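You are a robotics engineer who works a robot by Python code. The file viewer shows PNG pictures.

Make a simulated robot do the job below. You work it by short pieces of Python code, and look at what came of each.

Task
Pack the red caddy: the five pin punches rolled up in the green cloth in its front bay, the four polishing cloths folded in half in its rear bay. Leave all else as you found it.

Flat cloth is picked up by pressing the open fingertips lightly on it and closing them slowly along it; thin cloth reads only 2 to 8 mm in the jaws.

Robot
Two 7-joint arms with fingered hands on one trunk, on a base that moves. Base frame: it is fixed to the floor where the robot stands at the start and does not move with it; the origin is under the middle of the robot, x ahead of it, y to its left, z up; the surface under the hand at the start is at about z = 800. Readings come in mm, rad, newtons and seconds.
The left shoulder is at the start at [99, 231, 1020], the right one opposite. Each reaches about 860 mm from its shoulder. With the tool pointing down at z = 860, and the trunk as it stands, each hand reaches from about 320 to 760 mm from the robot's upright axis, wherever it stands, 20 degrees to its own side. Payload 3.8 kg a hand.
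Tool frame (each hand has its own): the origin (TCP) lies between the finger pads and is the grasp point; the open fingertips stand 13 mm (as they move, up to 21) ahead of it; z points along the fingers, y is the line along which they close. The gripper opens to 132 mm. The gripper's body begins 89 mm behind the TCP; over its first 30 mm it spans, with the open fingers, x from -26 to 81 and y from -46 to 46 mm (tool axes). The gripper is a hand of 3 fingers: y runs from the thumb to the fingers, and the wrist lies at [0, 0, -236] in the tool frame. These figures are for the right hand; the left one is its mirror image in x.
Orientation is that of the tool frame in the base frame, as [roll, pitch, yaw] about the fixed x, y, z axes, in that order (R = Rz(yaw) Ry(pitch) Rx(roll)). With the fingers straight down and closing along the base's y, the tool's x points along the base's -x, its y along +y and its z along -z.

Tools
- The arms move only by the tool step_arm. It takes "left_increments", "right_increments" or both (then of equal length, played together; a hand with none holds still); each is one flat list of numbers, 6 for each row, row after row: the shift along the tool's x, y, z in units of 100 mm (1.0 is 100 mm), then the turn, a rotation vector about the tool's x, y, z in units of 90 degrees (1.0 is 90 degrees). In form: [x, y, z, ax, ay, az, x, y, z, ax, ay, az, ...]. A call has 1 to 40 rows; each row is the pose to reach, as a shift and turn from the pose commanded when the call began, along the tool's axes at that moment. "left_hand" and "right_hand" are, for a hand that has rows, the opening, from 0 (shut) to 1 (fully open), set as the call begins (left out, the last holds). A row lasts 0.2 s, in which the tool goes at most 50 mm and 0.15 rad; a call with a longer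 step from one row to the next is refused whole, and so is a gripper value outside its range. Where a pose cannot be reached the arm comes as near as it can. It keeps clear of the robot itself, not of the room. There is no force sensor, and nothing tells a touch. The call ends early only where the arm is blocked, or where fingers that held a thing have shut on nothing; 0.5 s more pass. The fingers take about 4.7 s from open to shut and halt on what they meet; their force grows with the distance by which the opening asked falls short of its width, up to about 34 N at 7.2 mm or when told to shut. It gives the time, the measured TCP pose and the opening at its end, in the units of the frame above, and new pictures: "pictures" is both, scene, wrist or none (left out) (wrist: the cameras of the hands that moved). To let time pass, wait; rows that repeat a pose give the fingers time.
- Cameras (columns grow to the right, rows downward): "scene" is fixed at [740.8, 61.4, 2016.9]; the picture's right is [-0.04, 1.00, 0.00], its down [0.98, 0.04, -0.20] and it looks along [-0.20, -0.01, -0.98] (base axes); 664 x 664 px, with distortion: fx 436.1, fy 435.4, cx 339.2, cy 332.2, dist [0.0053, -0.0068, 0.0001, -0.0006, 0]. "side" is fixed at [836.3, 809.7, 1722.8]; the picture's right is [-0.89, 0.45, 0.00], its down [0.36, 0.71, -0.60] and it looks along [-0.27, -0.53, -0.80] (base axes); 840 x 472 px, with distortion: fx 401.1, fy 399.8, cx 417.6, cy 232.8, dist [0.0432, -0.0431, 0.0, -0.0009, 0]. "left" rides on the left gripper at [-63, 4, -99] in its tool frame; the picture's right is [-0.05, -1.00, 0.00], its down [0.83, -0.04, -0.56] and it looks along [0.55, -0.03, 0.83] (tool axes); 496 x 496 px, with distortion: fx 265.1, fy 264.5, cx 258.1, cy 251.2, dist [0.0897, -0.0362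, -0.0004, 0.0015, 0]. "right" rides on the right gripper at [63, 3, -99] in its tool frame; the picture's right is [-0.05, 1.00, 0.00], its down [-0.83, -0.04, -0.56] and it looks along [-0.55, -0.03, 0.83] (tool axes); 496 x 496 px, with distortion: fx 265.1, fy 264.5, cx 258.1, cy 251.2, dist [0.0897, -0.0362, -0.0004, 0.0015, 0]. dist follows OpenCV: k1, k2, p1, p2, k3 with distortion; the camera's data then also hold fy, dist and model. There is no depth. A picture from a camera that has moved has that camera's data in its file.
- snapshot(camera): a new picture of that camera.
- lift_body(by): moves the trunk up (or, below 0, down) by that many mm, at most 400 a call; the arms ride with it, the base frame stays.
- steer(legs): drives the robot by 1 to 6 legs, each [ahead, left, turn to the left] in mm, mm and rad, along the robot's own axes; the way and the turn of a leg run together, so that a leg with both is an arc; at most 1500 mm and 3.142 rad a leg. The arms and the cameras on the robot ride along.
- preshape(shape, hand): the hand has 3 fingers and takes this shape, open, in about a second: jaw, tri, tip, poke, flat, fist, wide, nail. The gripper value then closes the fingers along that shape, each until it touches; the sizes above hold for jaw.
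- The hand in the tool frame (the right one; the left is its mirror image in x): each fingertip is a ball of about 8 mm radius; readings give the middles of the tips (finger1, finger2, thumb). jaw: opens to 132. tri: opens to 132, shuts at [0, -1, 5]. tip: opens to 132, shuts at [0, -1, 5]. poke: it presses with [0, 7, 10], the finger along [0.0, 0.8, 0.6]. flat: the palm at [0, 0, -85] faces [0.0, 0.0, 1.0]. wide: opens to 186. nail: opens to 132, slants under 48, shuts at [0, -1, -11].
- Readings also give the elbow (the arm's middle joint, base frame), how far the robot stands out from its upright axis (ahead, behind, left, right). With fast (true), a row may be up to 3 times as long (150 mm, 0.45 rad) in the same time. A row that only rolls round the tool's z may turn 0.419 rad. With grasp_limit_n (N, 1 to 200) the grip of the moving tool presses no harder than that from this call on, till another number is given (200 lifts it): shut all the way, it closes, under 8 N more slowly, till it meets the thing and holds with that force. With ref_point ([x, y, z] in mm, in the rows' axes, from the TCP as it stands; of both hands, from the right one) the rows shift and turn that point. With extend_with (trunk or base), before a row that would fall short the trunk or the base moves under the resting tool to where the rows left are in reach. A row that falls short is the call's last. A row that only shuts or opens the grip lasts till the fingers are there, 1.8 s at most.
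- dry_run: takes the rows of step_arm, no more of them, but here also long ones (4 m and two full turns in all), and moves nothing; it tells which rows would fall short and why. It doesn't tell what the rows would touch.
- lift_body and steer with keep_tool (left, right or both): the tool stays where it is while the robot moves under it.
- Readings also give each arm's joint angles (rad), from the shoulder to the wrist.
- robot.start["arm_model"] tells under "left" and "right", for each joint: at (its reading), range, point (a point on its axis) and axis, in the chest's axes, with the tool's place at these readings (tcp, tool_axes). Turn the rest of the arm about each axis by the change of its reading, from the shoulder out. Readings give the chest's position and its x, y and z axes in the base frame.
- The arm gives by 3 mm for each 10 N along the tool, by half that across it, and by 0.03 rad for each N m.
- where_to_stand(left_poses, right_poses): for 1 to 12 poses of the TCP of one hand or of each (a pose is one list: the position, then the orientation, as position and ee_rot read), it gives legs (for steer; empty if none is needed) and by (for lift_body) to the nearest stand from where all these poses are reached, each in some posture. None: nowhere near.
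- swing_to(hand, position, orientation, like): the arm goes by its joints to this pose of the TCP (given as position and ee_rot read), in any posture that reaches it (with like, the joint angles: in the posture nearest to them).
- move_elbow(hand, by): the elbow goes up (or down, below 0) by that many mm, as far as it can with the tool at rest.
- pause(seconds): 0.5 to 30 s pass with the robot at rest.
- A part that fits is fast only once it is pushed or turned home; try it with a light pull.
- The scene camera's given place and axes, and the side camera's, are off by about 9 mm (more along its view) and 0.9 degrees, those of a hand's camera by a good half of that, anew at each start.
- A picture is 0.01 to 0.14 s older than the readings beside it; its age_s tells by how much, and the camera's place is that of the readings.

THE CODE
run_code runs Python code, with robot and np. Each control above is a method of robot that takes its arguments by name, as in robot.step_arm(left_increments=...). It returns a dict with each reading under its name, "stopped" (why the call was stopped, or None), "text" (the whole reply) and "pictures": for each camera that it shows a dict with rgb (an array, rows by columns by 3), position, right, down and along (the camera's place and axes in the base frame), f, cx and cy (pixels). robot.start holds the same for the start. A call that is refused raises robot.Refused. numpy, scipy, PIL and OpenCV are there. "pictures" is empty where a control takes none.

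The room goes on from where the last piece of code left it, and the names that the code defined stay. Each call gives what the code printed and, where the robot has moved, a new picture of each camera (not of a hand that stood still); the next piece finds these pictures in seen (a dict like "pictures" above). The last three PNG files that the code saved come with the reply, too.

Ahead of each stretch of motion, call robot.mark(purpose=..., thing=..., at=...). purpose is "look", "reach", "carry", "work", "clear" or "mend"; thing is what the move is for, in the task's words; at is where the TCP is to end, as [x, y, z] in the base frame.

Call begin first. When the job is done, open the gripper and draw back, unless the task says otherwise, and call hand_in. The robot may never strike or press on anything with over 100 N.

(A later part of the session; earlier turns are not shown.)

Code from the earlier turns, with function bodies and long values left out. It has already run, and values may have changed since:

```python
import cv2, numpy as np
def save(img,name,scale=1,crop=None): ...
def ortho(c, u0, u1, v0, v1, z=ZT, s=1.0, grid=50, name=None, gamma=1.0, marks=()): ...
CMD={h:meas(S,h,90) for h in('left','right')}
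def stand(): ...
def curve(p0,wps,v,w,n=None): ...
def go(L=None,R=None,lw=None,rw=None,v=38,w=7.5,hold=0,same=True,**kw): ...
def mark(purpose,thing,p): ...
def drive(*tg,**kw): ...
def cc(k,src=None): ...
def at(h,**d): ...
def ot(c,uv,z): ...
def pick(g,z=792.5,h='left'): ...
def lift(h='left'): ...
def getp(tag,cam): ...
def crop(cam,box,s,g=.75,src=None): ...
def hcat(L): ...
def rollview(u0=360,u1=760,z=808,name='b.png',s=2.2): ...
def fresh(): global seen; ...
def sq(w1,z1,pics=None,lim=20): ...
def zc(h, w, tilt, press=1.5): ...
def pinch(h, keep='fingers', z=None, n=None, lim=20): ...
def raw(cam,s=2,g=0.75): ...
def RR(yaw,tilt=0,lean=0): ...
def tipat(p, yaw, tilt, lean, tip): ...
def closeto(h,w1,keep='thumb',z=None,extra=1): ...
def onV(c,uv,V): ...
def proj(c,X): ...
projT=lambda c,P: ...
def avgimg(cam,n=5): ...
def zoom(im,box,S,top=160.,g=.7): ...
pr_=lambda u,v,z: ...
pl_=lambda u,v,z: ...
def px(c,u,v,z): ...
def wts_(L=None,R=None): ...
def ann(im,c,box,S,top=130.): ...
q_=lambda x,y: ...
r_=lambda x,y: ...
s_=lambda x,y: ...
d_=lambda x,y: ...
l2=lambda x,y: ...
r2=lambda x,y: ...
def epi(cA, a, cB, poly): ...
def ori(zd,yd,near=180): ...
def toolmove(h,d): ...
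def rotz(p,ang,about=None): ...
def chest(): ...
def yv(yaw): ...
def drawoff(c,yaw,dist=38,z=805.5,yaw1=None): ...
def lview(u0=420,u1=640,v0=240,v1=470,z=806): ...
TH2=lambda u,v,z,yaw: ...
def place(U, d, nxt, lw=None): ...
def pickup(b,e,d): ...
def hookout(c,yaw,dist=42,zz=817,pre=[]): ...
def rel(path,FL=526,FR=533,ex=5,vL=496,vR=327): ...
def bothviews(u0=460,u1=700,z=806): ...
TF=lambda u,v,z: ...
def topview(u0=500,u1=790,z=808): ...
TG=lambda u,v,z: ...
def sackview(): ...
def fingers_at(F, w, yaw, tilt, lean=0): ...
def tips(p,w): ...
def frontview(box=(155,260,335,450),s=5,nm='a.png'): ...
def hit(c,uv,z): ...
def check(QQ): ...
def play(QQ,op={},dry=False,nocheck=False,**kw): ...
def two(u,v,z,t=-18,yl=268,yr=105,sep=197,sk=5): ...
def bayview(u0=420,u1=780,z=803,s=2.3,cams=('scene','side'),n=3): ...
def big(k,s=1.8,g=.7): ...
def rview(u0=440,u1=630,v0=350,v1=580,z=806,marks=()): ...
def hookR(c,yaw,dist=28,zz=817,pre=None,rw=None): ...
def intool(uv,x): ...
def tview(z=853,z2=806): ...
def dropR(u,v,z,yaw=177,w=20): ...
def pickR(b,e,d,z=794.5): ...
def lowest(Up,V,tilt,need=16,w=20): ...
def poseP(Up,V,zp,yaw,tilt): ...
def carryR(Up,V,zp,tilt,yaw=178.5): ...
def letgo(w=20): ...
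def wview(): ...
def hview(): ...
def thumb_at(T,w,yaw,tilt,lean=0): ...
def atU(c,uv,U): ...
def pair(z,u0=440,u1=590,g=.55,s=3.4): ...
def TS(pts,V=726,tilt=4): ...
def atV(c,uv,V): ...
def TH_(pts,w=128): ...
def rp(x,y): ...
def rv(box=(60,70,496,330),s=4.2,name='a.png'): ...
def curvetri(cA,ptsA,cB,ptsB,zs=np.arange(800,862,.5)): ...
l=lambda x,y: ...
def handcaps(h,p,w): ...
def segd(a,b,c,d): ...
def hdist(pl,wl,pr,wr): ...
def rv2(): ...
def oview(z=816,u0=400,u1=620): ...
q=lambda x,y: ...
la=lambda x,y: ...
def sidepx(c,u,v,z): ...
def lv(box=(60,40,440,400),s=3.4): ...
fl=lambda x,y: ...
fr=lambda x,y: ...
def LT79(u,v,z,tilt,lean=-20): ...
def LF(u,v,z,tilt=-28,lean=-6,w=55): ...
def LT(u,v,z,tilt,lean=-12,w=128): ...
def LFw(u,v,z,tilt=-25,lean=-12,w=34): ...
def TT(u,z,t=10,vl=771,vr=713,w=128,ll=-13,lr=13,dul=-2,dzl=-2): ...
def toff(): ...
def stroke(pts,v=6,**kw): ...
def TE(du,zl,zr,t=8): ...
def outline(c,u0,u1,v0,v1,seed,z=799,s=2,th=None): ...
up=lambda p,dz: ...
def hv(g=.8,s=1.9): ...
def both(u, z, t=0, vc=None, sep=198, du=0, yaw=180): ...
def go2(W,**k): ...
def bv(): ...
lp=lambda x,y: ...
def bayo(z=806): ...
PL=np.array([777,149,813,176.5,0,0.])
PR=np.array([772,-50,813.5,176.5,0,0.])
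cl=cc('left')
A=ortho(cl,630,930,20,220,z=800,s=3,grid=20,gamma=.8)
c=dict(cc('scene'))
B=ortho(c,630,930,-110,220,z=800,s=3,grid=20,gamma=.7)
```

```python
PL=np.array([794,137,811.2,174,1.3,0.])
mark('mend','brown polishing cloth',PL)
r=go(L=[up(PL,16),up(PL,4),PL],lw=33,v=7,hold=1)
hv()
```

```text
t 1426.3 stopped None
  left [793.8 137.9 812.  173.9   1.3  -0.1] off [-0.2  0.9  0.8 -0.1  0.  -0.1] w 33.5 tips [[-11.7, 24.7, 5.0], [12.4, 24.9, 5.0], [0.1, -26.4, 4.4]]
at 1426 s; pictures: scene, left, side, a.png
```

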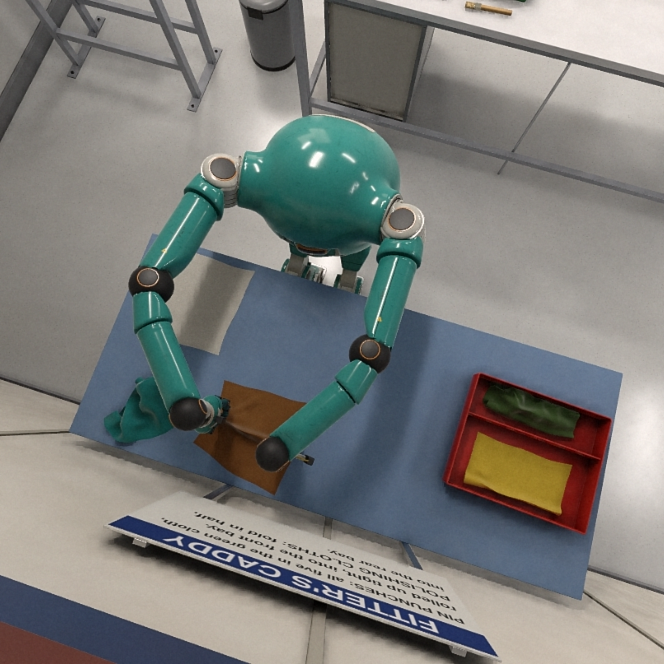

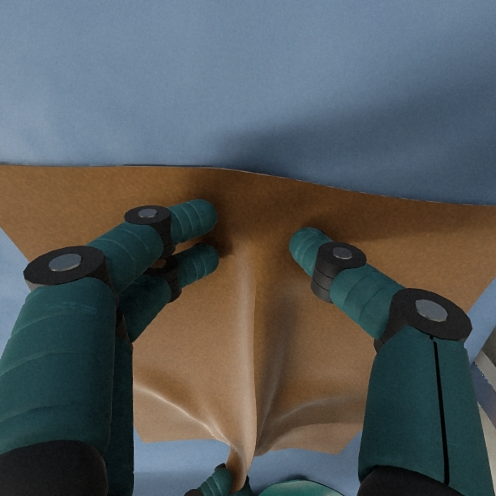

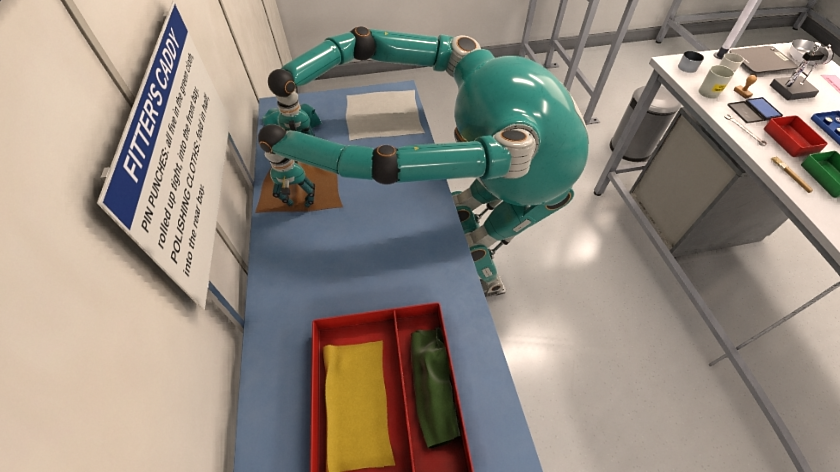

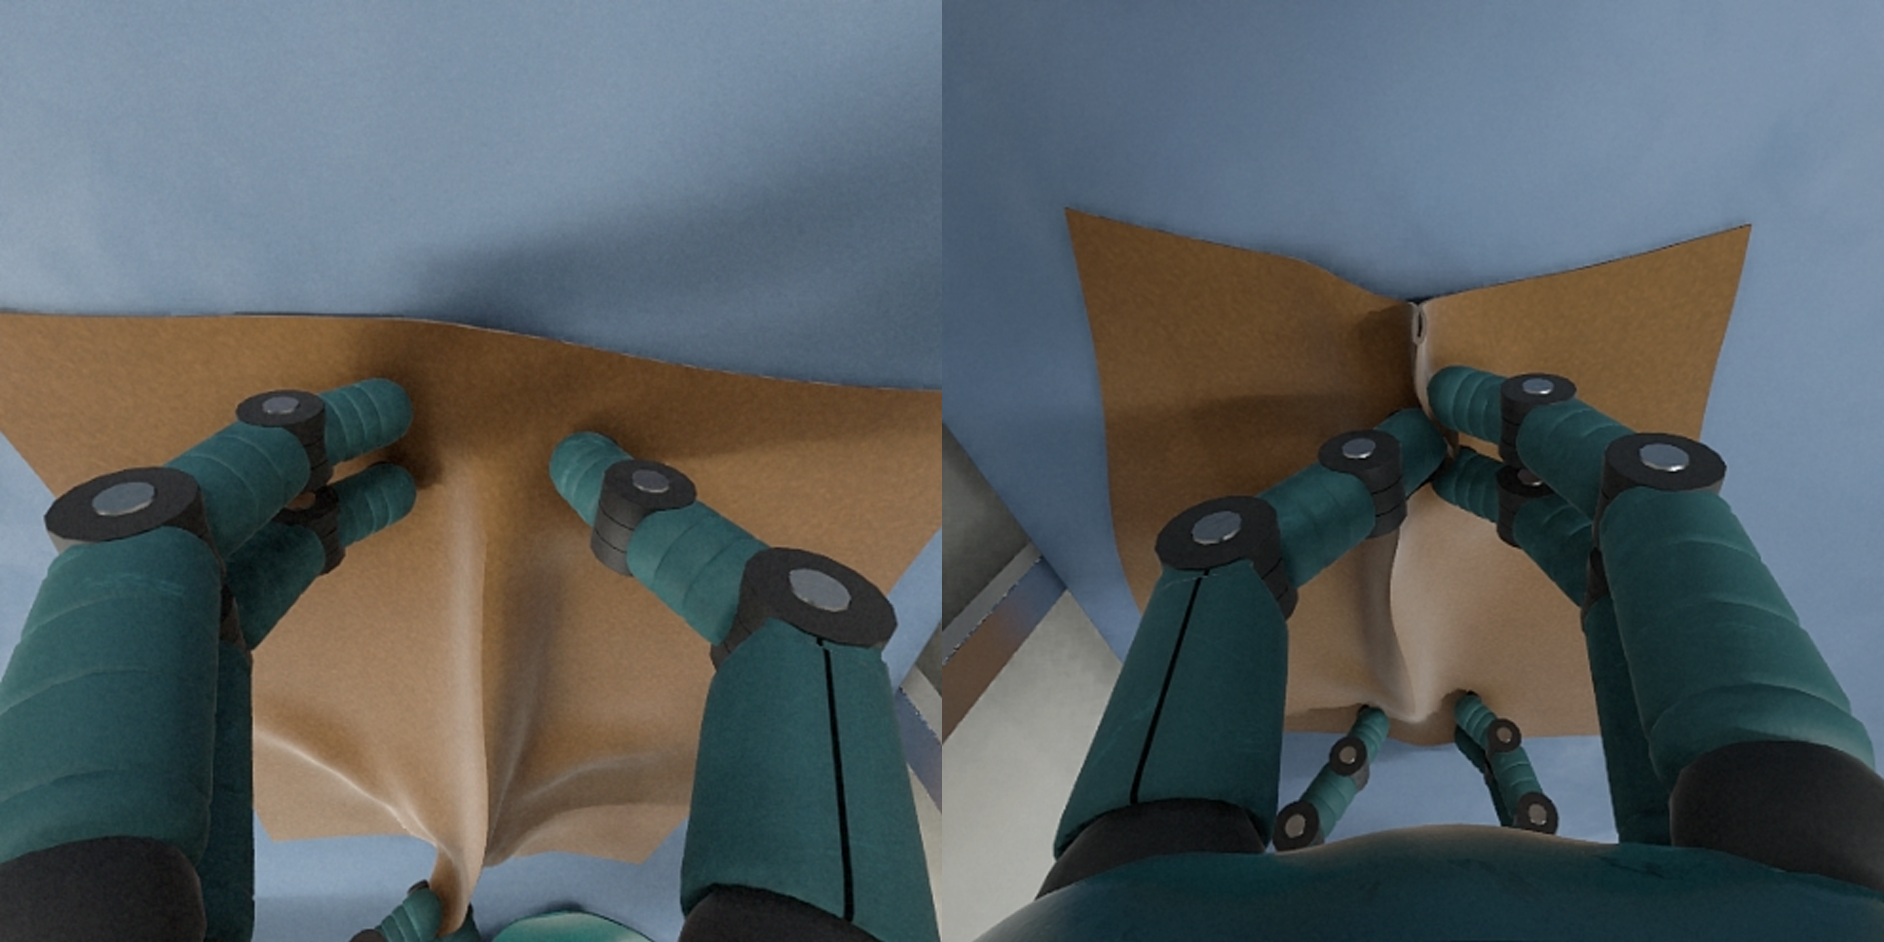

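```python
r=play({'left':pinch('left',None,z=810.4,n=6)},{'left':0},grasp_limit_n=18)
r=go(L=[at('left',z=848,dv=3,du=-5,tilt=0)],v=12)
hv()
```

```text
t 1430.0 stopped None
  left [793.8 137.6 812.1 173.9   1.3  -0.1] off [-0.2  0.6  1.7 -0.1  0.  -0.1] w 0.0 tips [[-11.7, 3.5, 5.7], [12.0, 2.9, 5.1], [-0.6, -9.7, 3.7]]
t 1431.5 stopped None
  left [788.6 140.4 847.3 173.9   0.2  -0.3] off [-0.4  0.4 -0.7 -0.1  0.2 -0.3] w 0.0 tips [[-11.7, 3.5, 5.7], [12.0, 2.9, 5.1], [0.0, -8.5, 4.0]]
at 1432 s; pictures: scene, left, side, a.png
```

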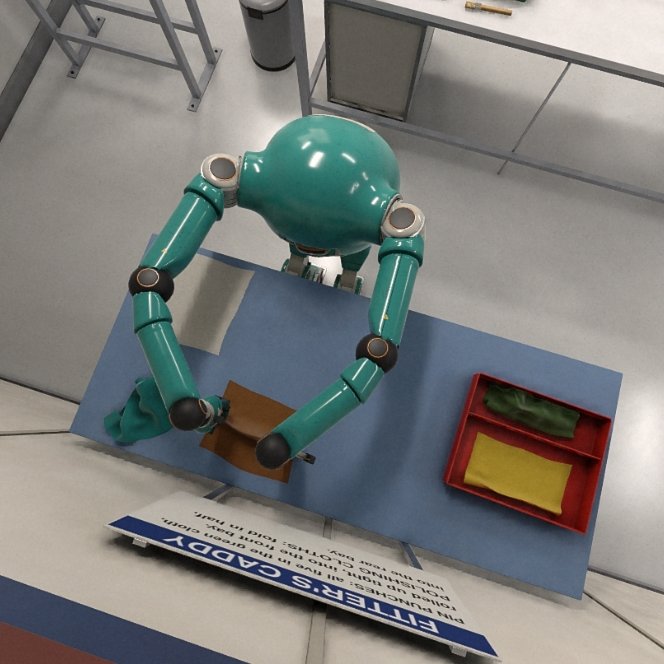

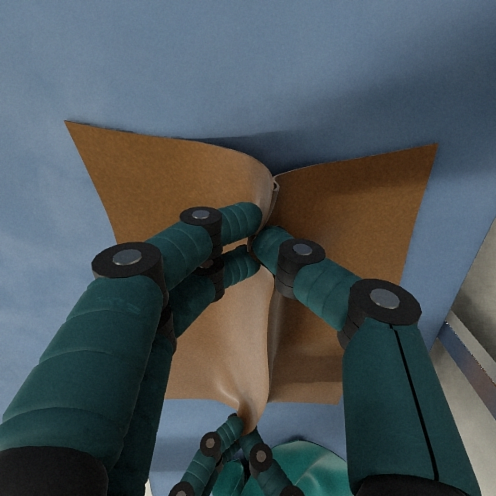

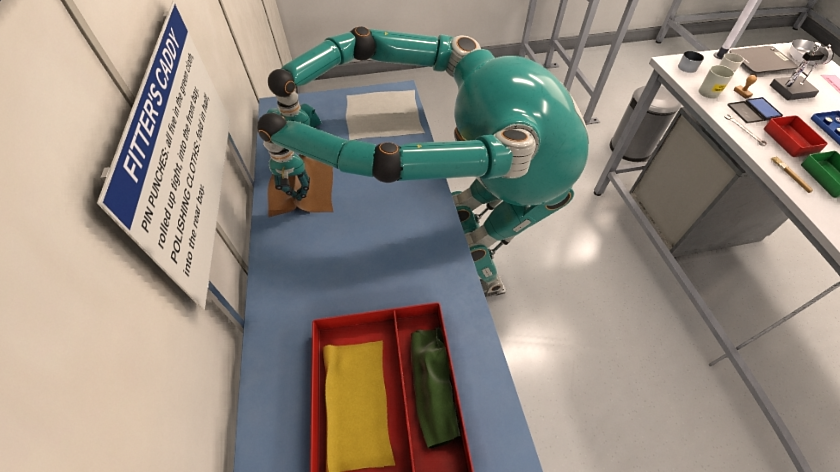

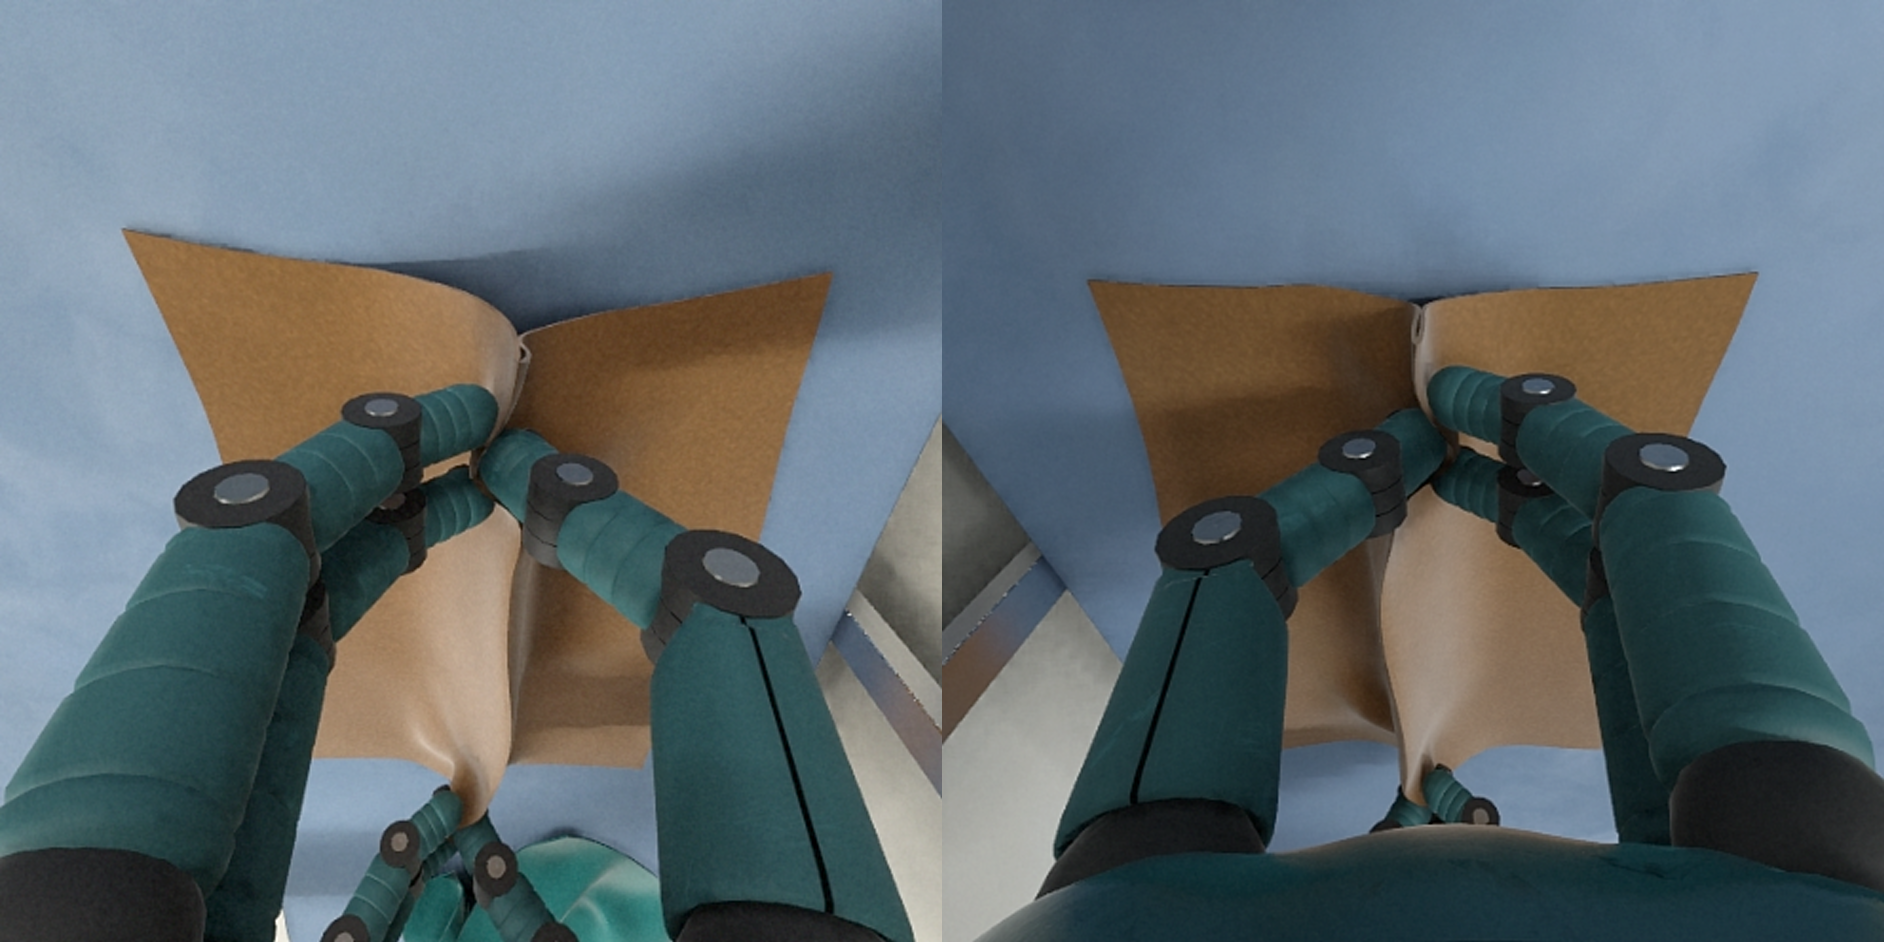

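```python
cl=cc('left'); cr=cc('right')
print(ot(cl,lp(122,229),800),ot(cl,lp(833,273),800),CMD['left'][:2]); print(ot(cr,rp(1757,272),800),ot(cr,rp(1087,280),800),CMD['right'][:2])
mark('carry','brown polishing cloth',(640,640,845))
W=[both(781,900,-7,du=12,sep=194,yaw=176),both(785,955,-17,du=6,sep=196,yaw=177),both(790,995,-22,du=4,sep=196,yaw=177)]
r=go2(W,v=24)
s=stand(); vc=(CMD['left'][1]+CMD['right'][1])/2
r=drive((110,s[1]+(740-vc),s[2]))
hv(); bv()
```

```text
[700.1 187.9 800. ] [882.9 167.8 800. ] [789. 140.]
[679.5 -68.6 800. ] [866.6 -86.7 800. ] [772. -49.]
t 1434.4 stopped None
  left [791.6 143.6 995.1 177.  -21.9  -0.2] off [-0.4  0.1  0.1 -0.   0.1 -0.2] w 0.0 tips [[-11.7, 3.5, 5.7], [12.0, 2.9, 5.1], [0.0, -8.5, 4.0]]
  right [788.1 -52.1 995.7 177.3 -22.3   0. ] off [ 0.1  0.4  0.7  0.3 -0.3  0. ] w 0.0 tips [[11.6, 4.6, 5.9], [-11.7, 4.8, 4.5], [0.3, -6.0, 3.6]]
stand [113.9 728.6   0.1]
t 1441.3 stopped None
  left [795.9 829.3 995.  176.4 -21.9  -0.3] off [0. 0. 0. 0. 0. 0.] w 0.0 tips [[-11.7, 3.5, 5.7], [12.0, 2.9, 5.1], [0.0, -8.5, 4.0]]
  right [789.9 633.7 995.8 176.7 -22.3  -0.2] off [0. 0. 0. 0. 0. 0.] w 0.0 tips [[11.6, 4.6, 5.9], [-11.7, 4.8, 4.5], [0.3, -6.0, 3.6]]
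at 1442 s; pictures: scene, right, left, side, a.png, b.png
```

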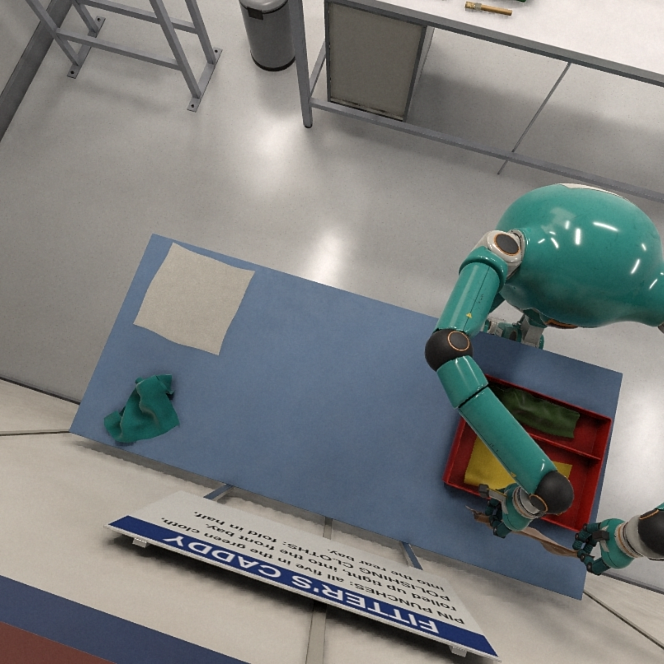

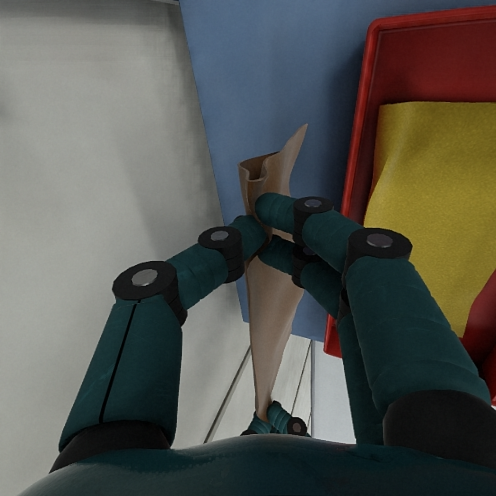

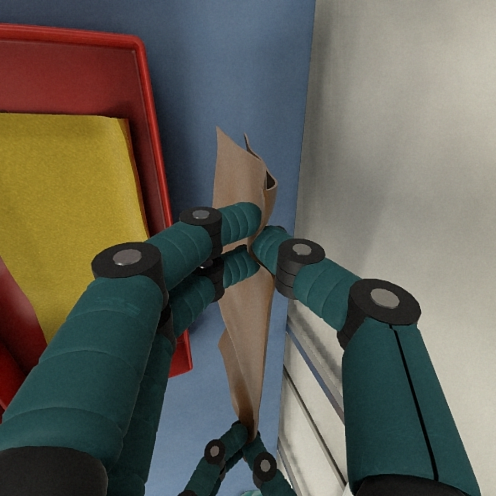

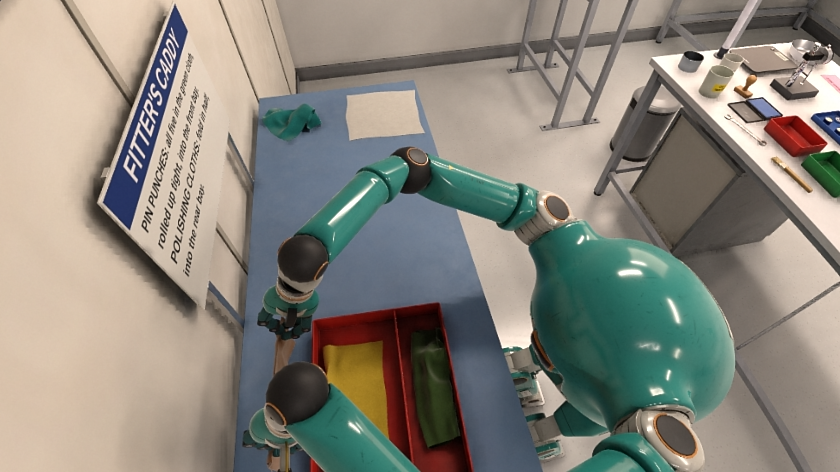

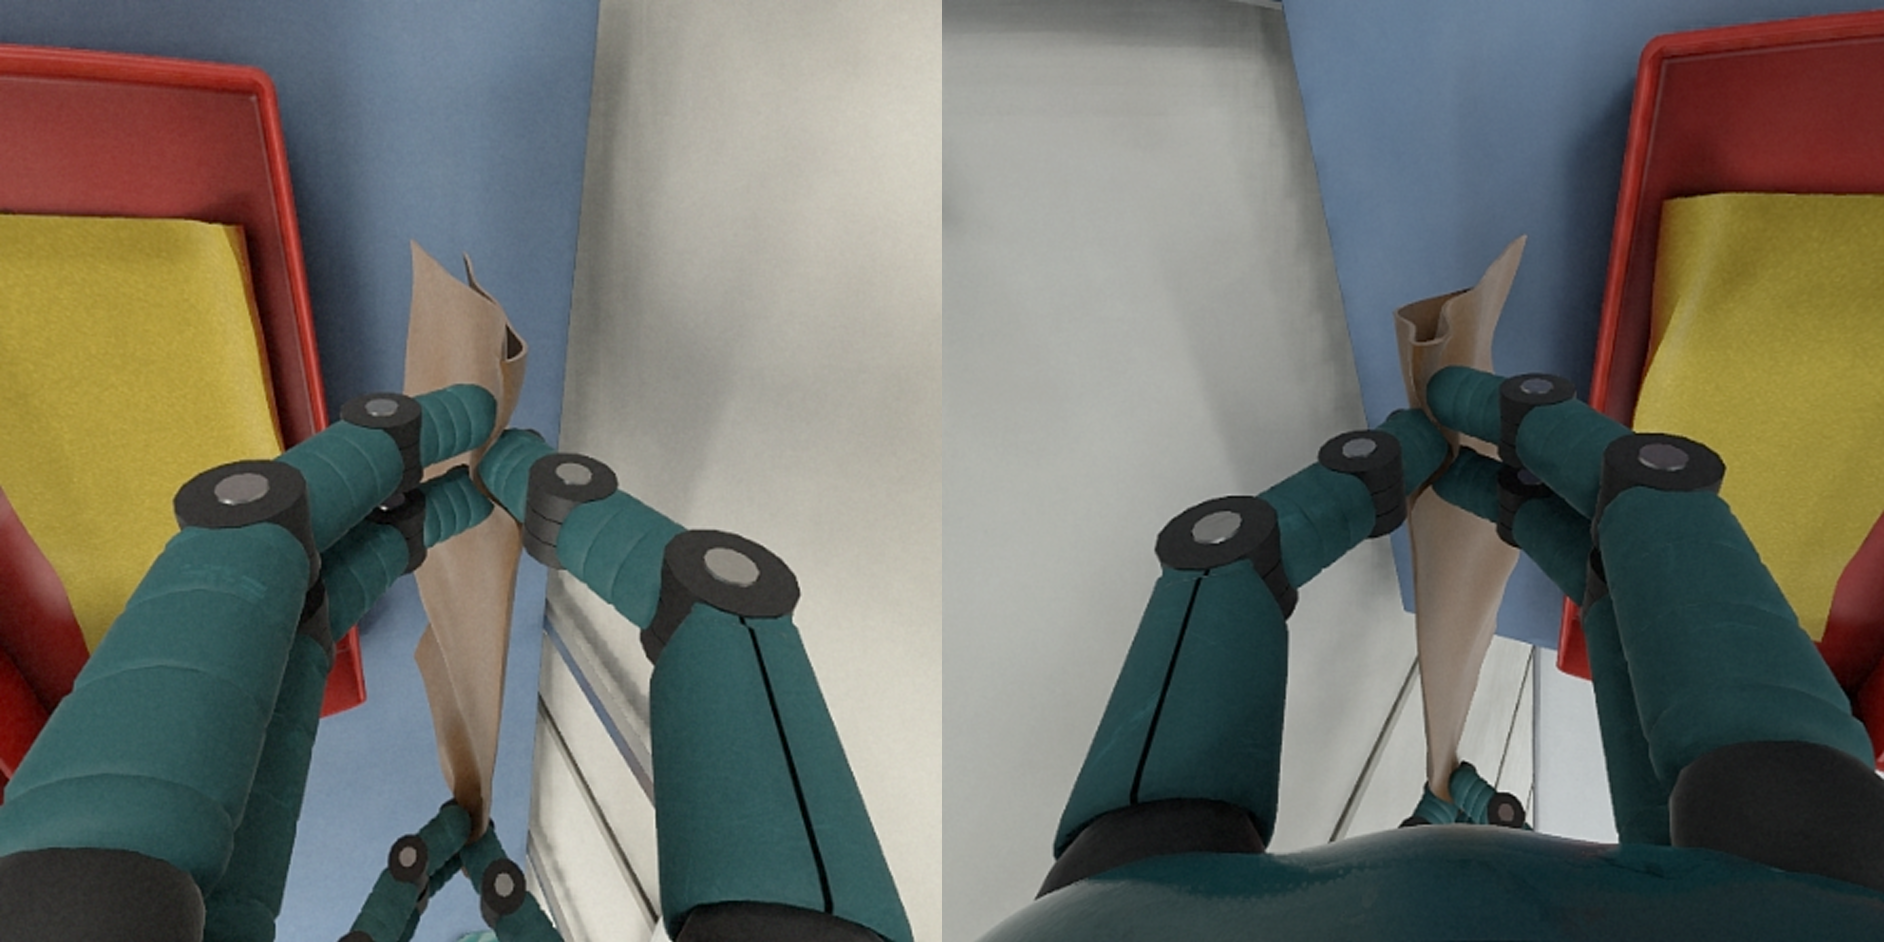

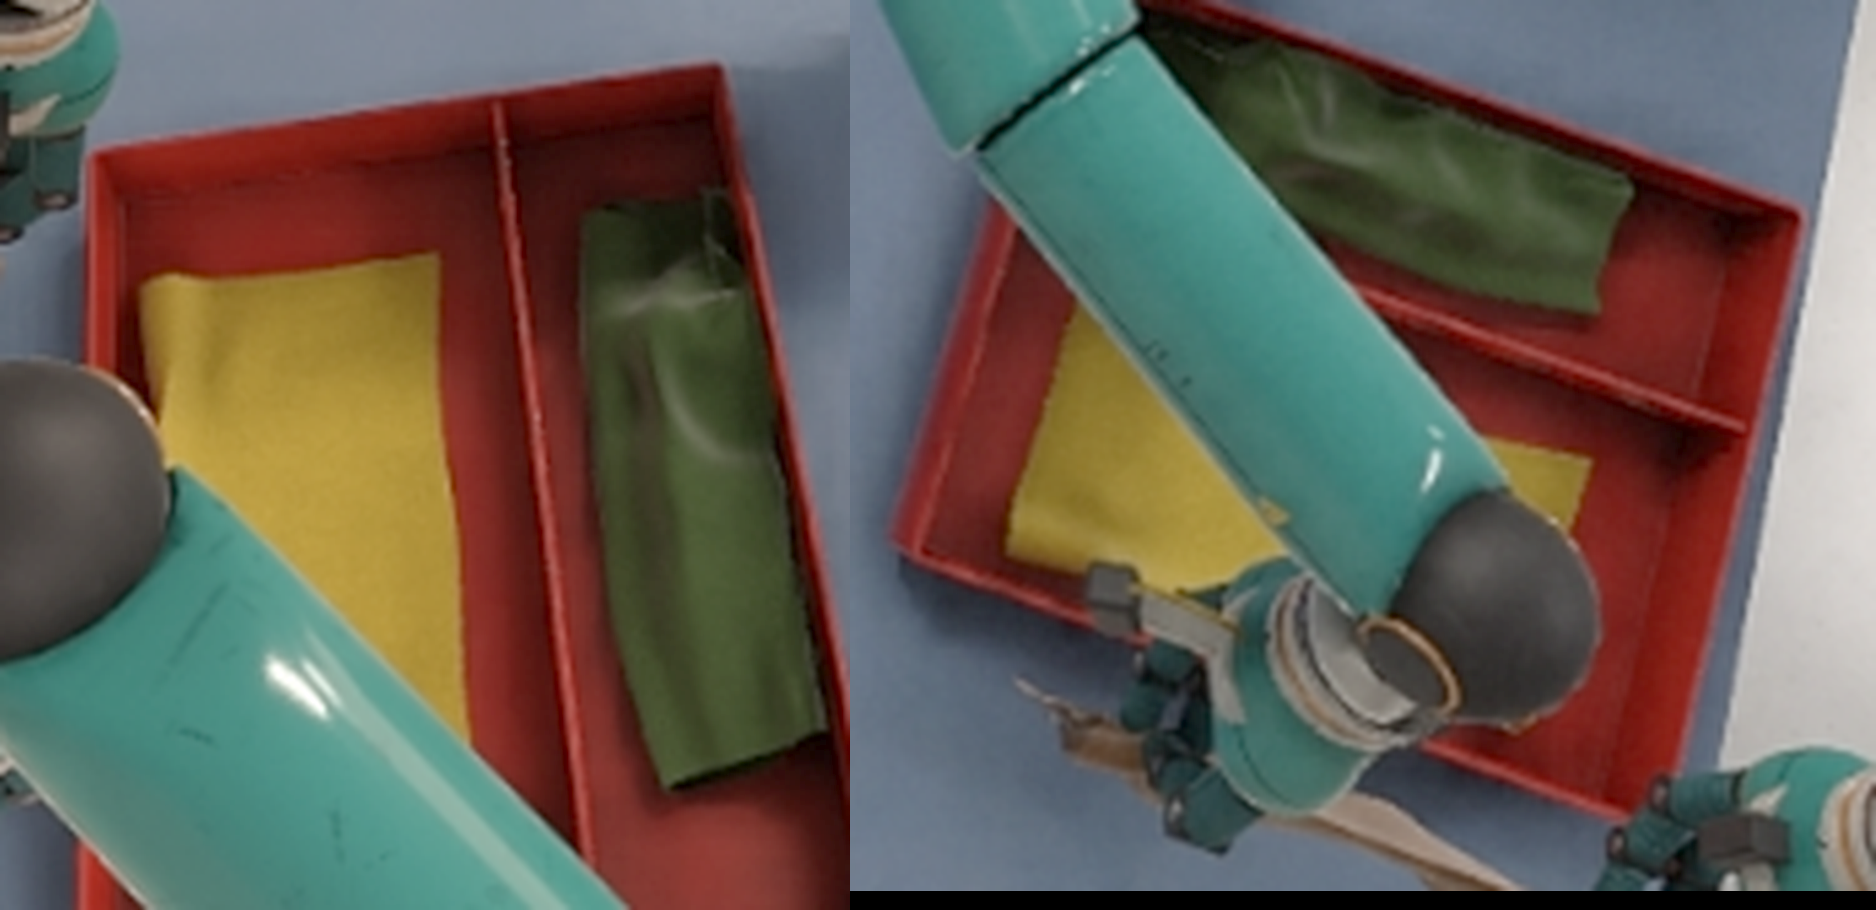

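```python
k=dict(vc=740,du=5,yaw=177,sep=196)
W=[both(795,955,-24,**k),both(760,935,-23,**k),both(720,912,-20,**k),both(694,882,-18,**k),both(668,856,-16,**k),both(643,843,-15,**k)]
r=go2(W,v=15)
hv(); bv()
```

```text
t 1446.0 stopped None
  left [645.2 837.6 842.8 176.8 -15.3  -0.2] off [-0.3 -0.4 -0.2 -0.2 -0.3 -0.2] w 0.0 tips [[-11.7, 3.5, 5.7], [12.0, 2.9, 5.1], [0.0, -8.5, 4.0]]
  right [640.6 642.8 843.2 177.1 -15.1  -0.1] off [ 0.1  0.8  0.2  0.1 -0.1 -0.1] w 0.0 tips [[11.6, 4.6, 5.9], [-11.7, 4.8, 4.5], [0.3, -6.0, 3.6]]
at 1446 s; pictures: scene, right, left, side, a.png, b.png
```

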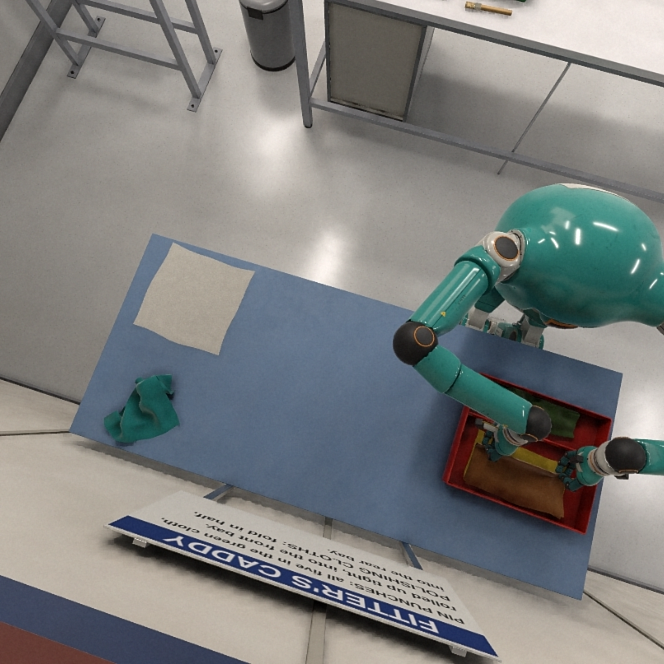

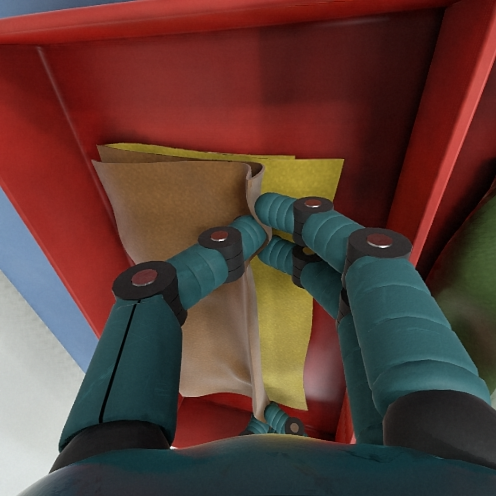

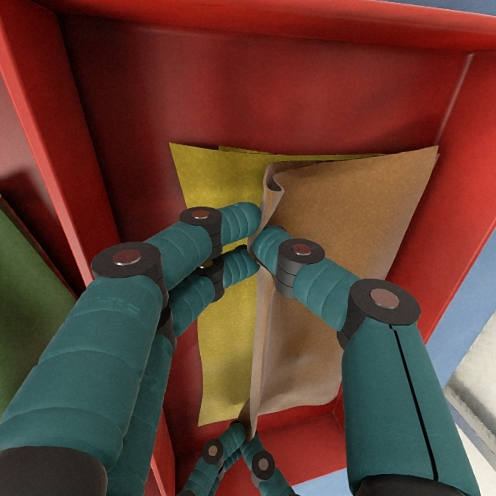

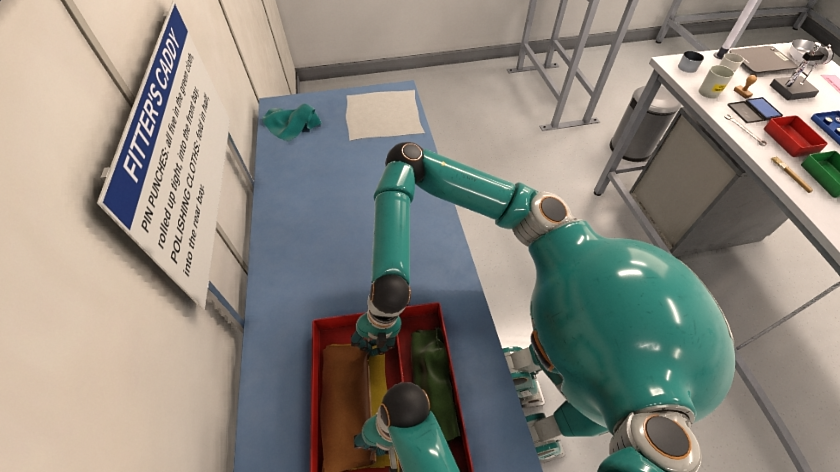

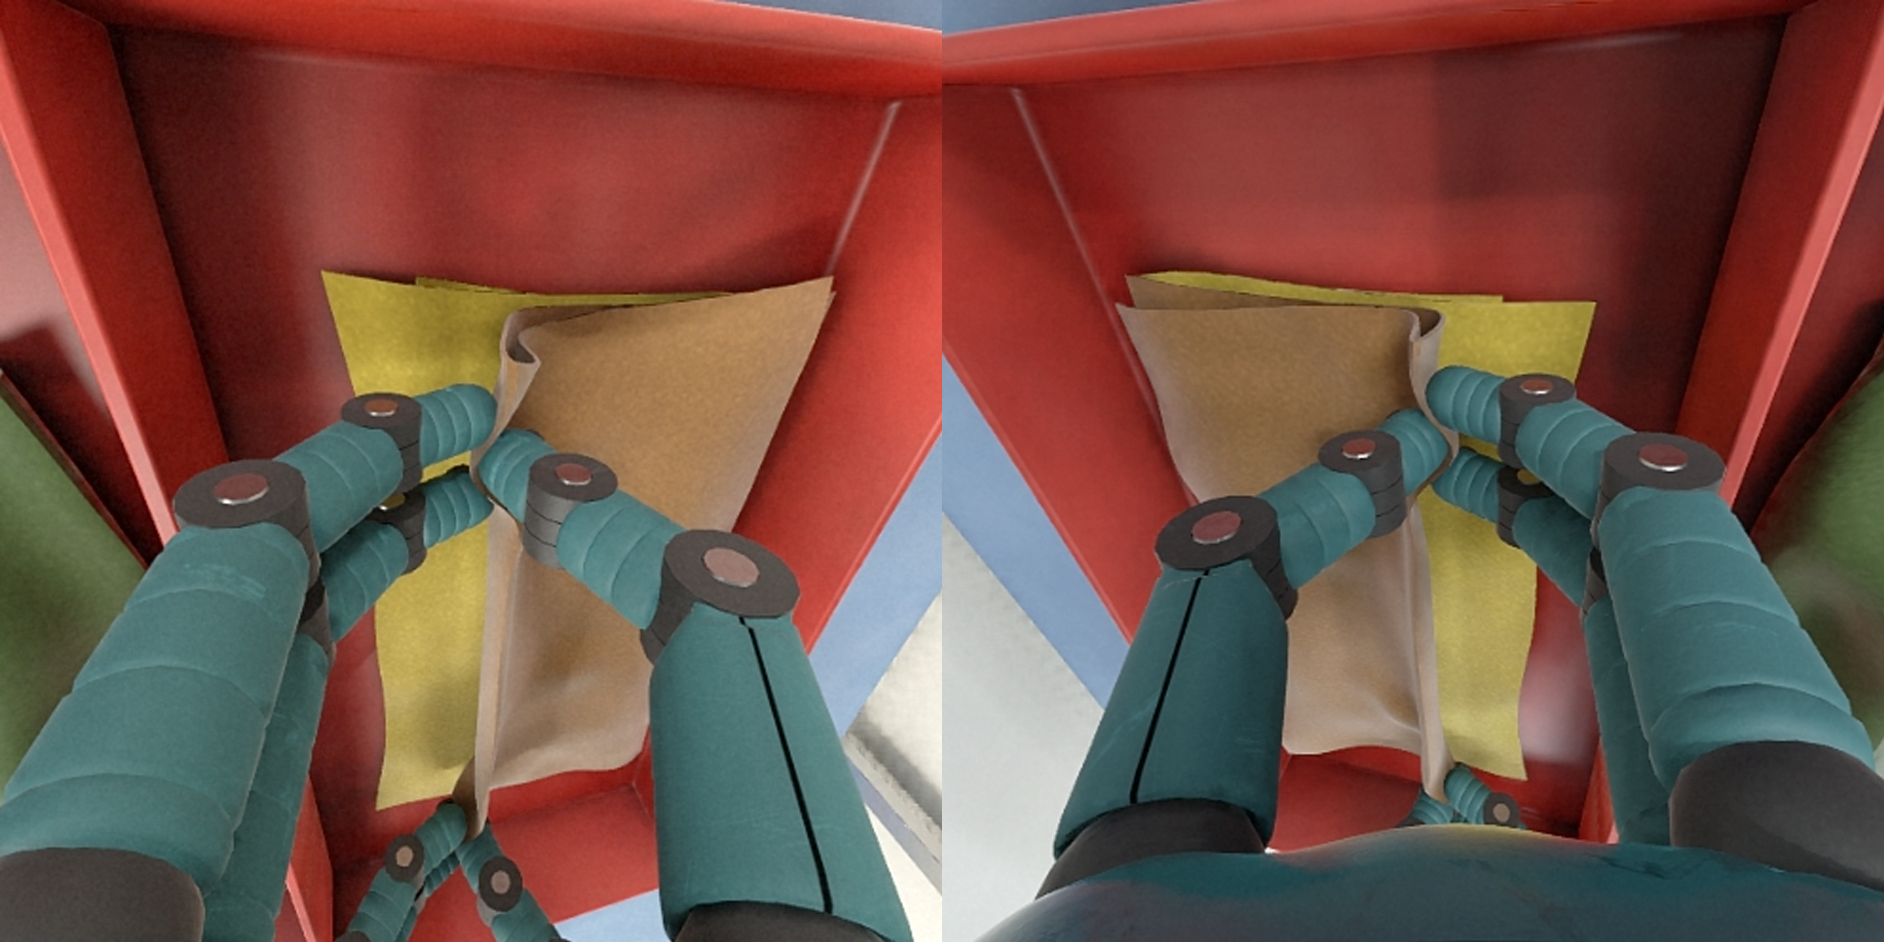

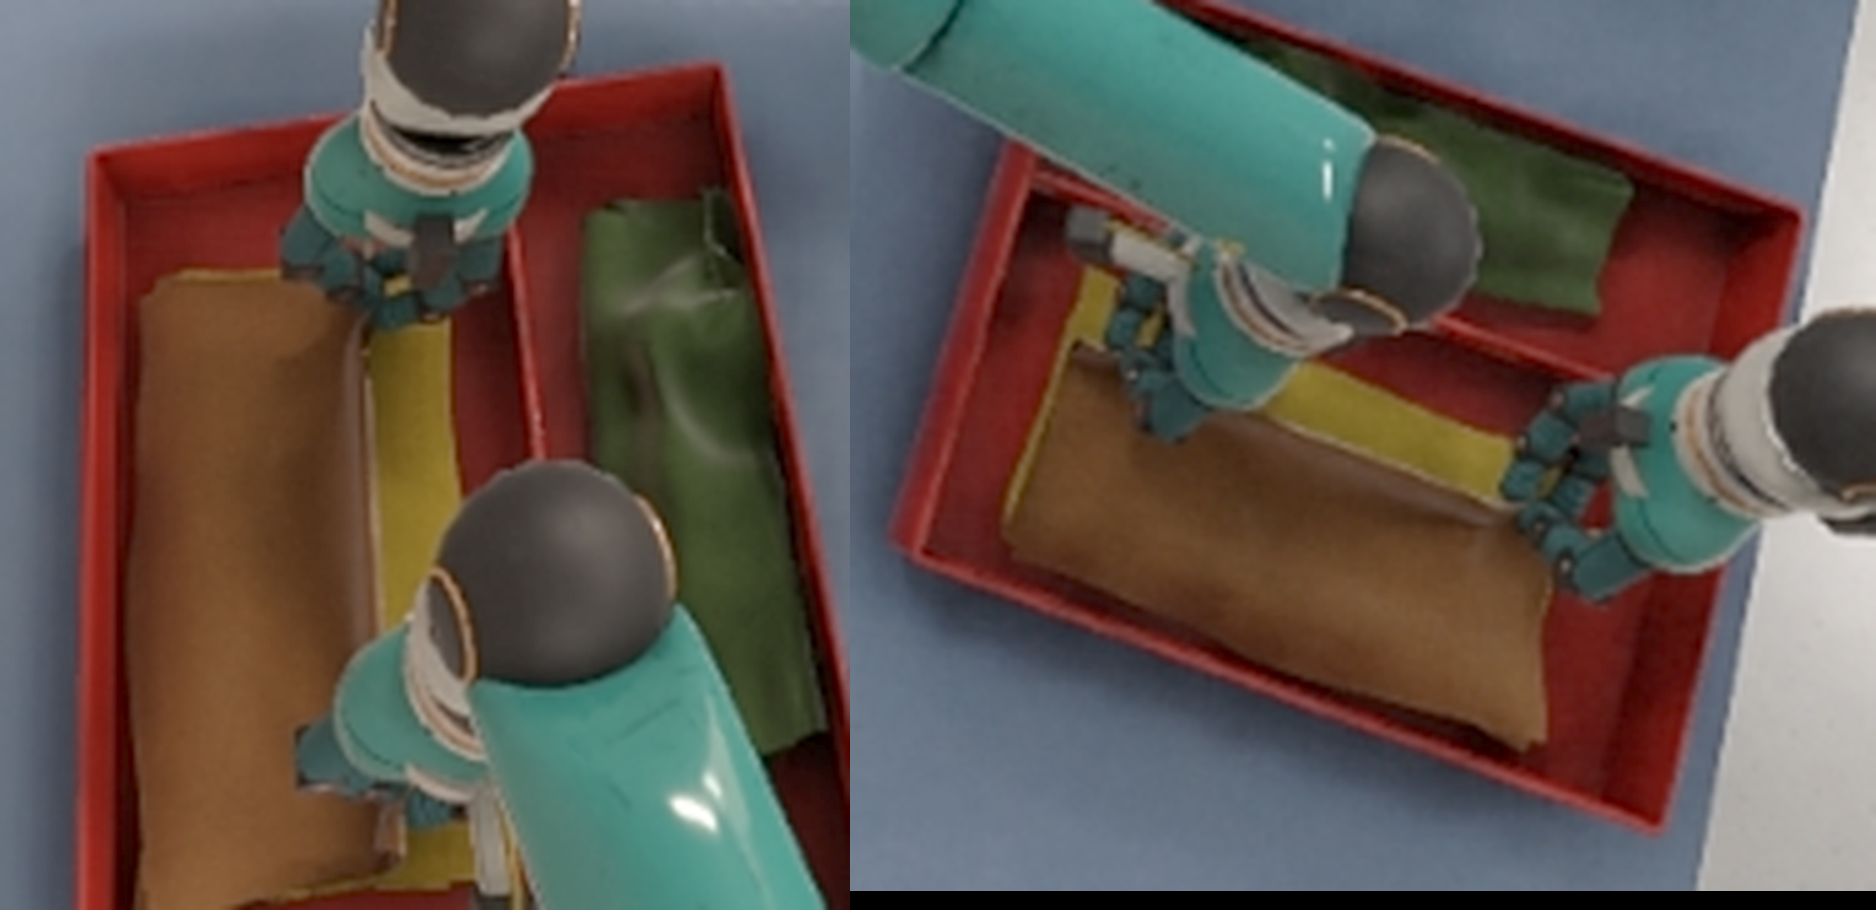

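```python
W=[both(639,842,-15,**k),both(635,843,-14,**k),both(631,860,-12,**k),both(622,895,-8,**k),both(565,935,-3,**dict(k,sep=200))]
mark('clear','brown polishing cloth',W[-1][1])
Q={h:np.vstack([curve(CMD[h],[w[i] for w in W[:2]],5,5,4),curve(W[1][i],[w[i] for w in W[2:]],16,5,9)]) for i,h in enumerate(('left','right'))}
r=play(Q,{'left':22,'right':22})
hv(); bayo(812)
```

```text
t 1449.4 stopped None
  left [568.1 840.  935.2 177.1  -3.3  -0.3] off [ 0.6 -0.   0.2  0.1 -0.3 -0.3] w 23.6 tips [[-11.7, 18.8, 4.7], [11.6, 19.2, 5.5], [-0.1, -21.4, 3.9]]
  right [562.3 640.5 934.7 177.   -2.9   0.1] off [-0.2  0.5 -0.3  0.   0.1  0.1] w 22.0 tips [[12.1, 19.1, 5.2], [-11.2, 19.3, 6.2], [-0.9, -20.2, 3.5]]
at 1449 s; pictures: scene, right, left, side, a.png, b.png
```

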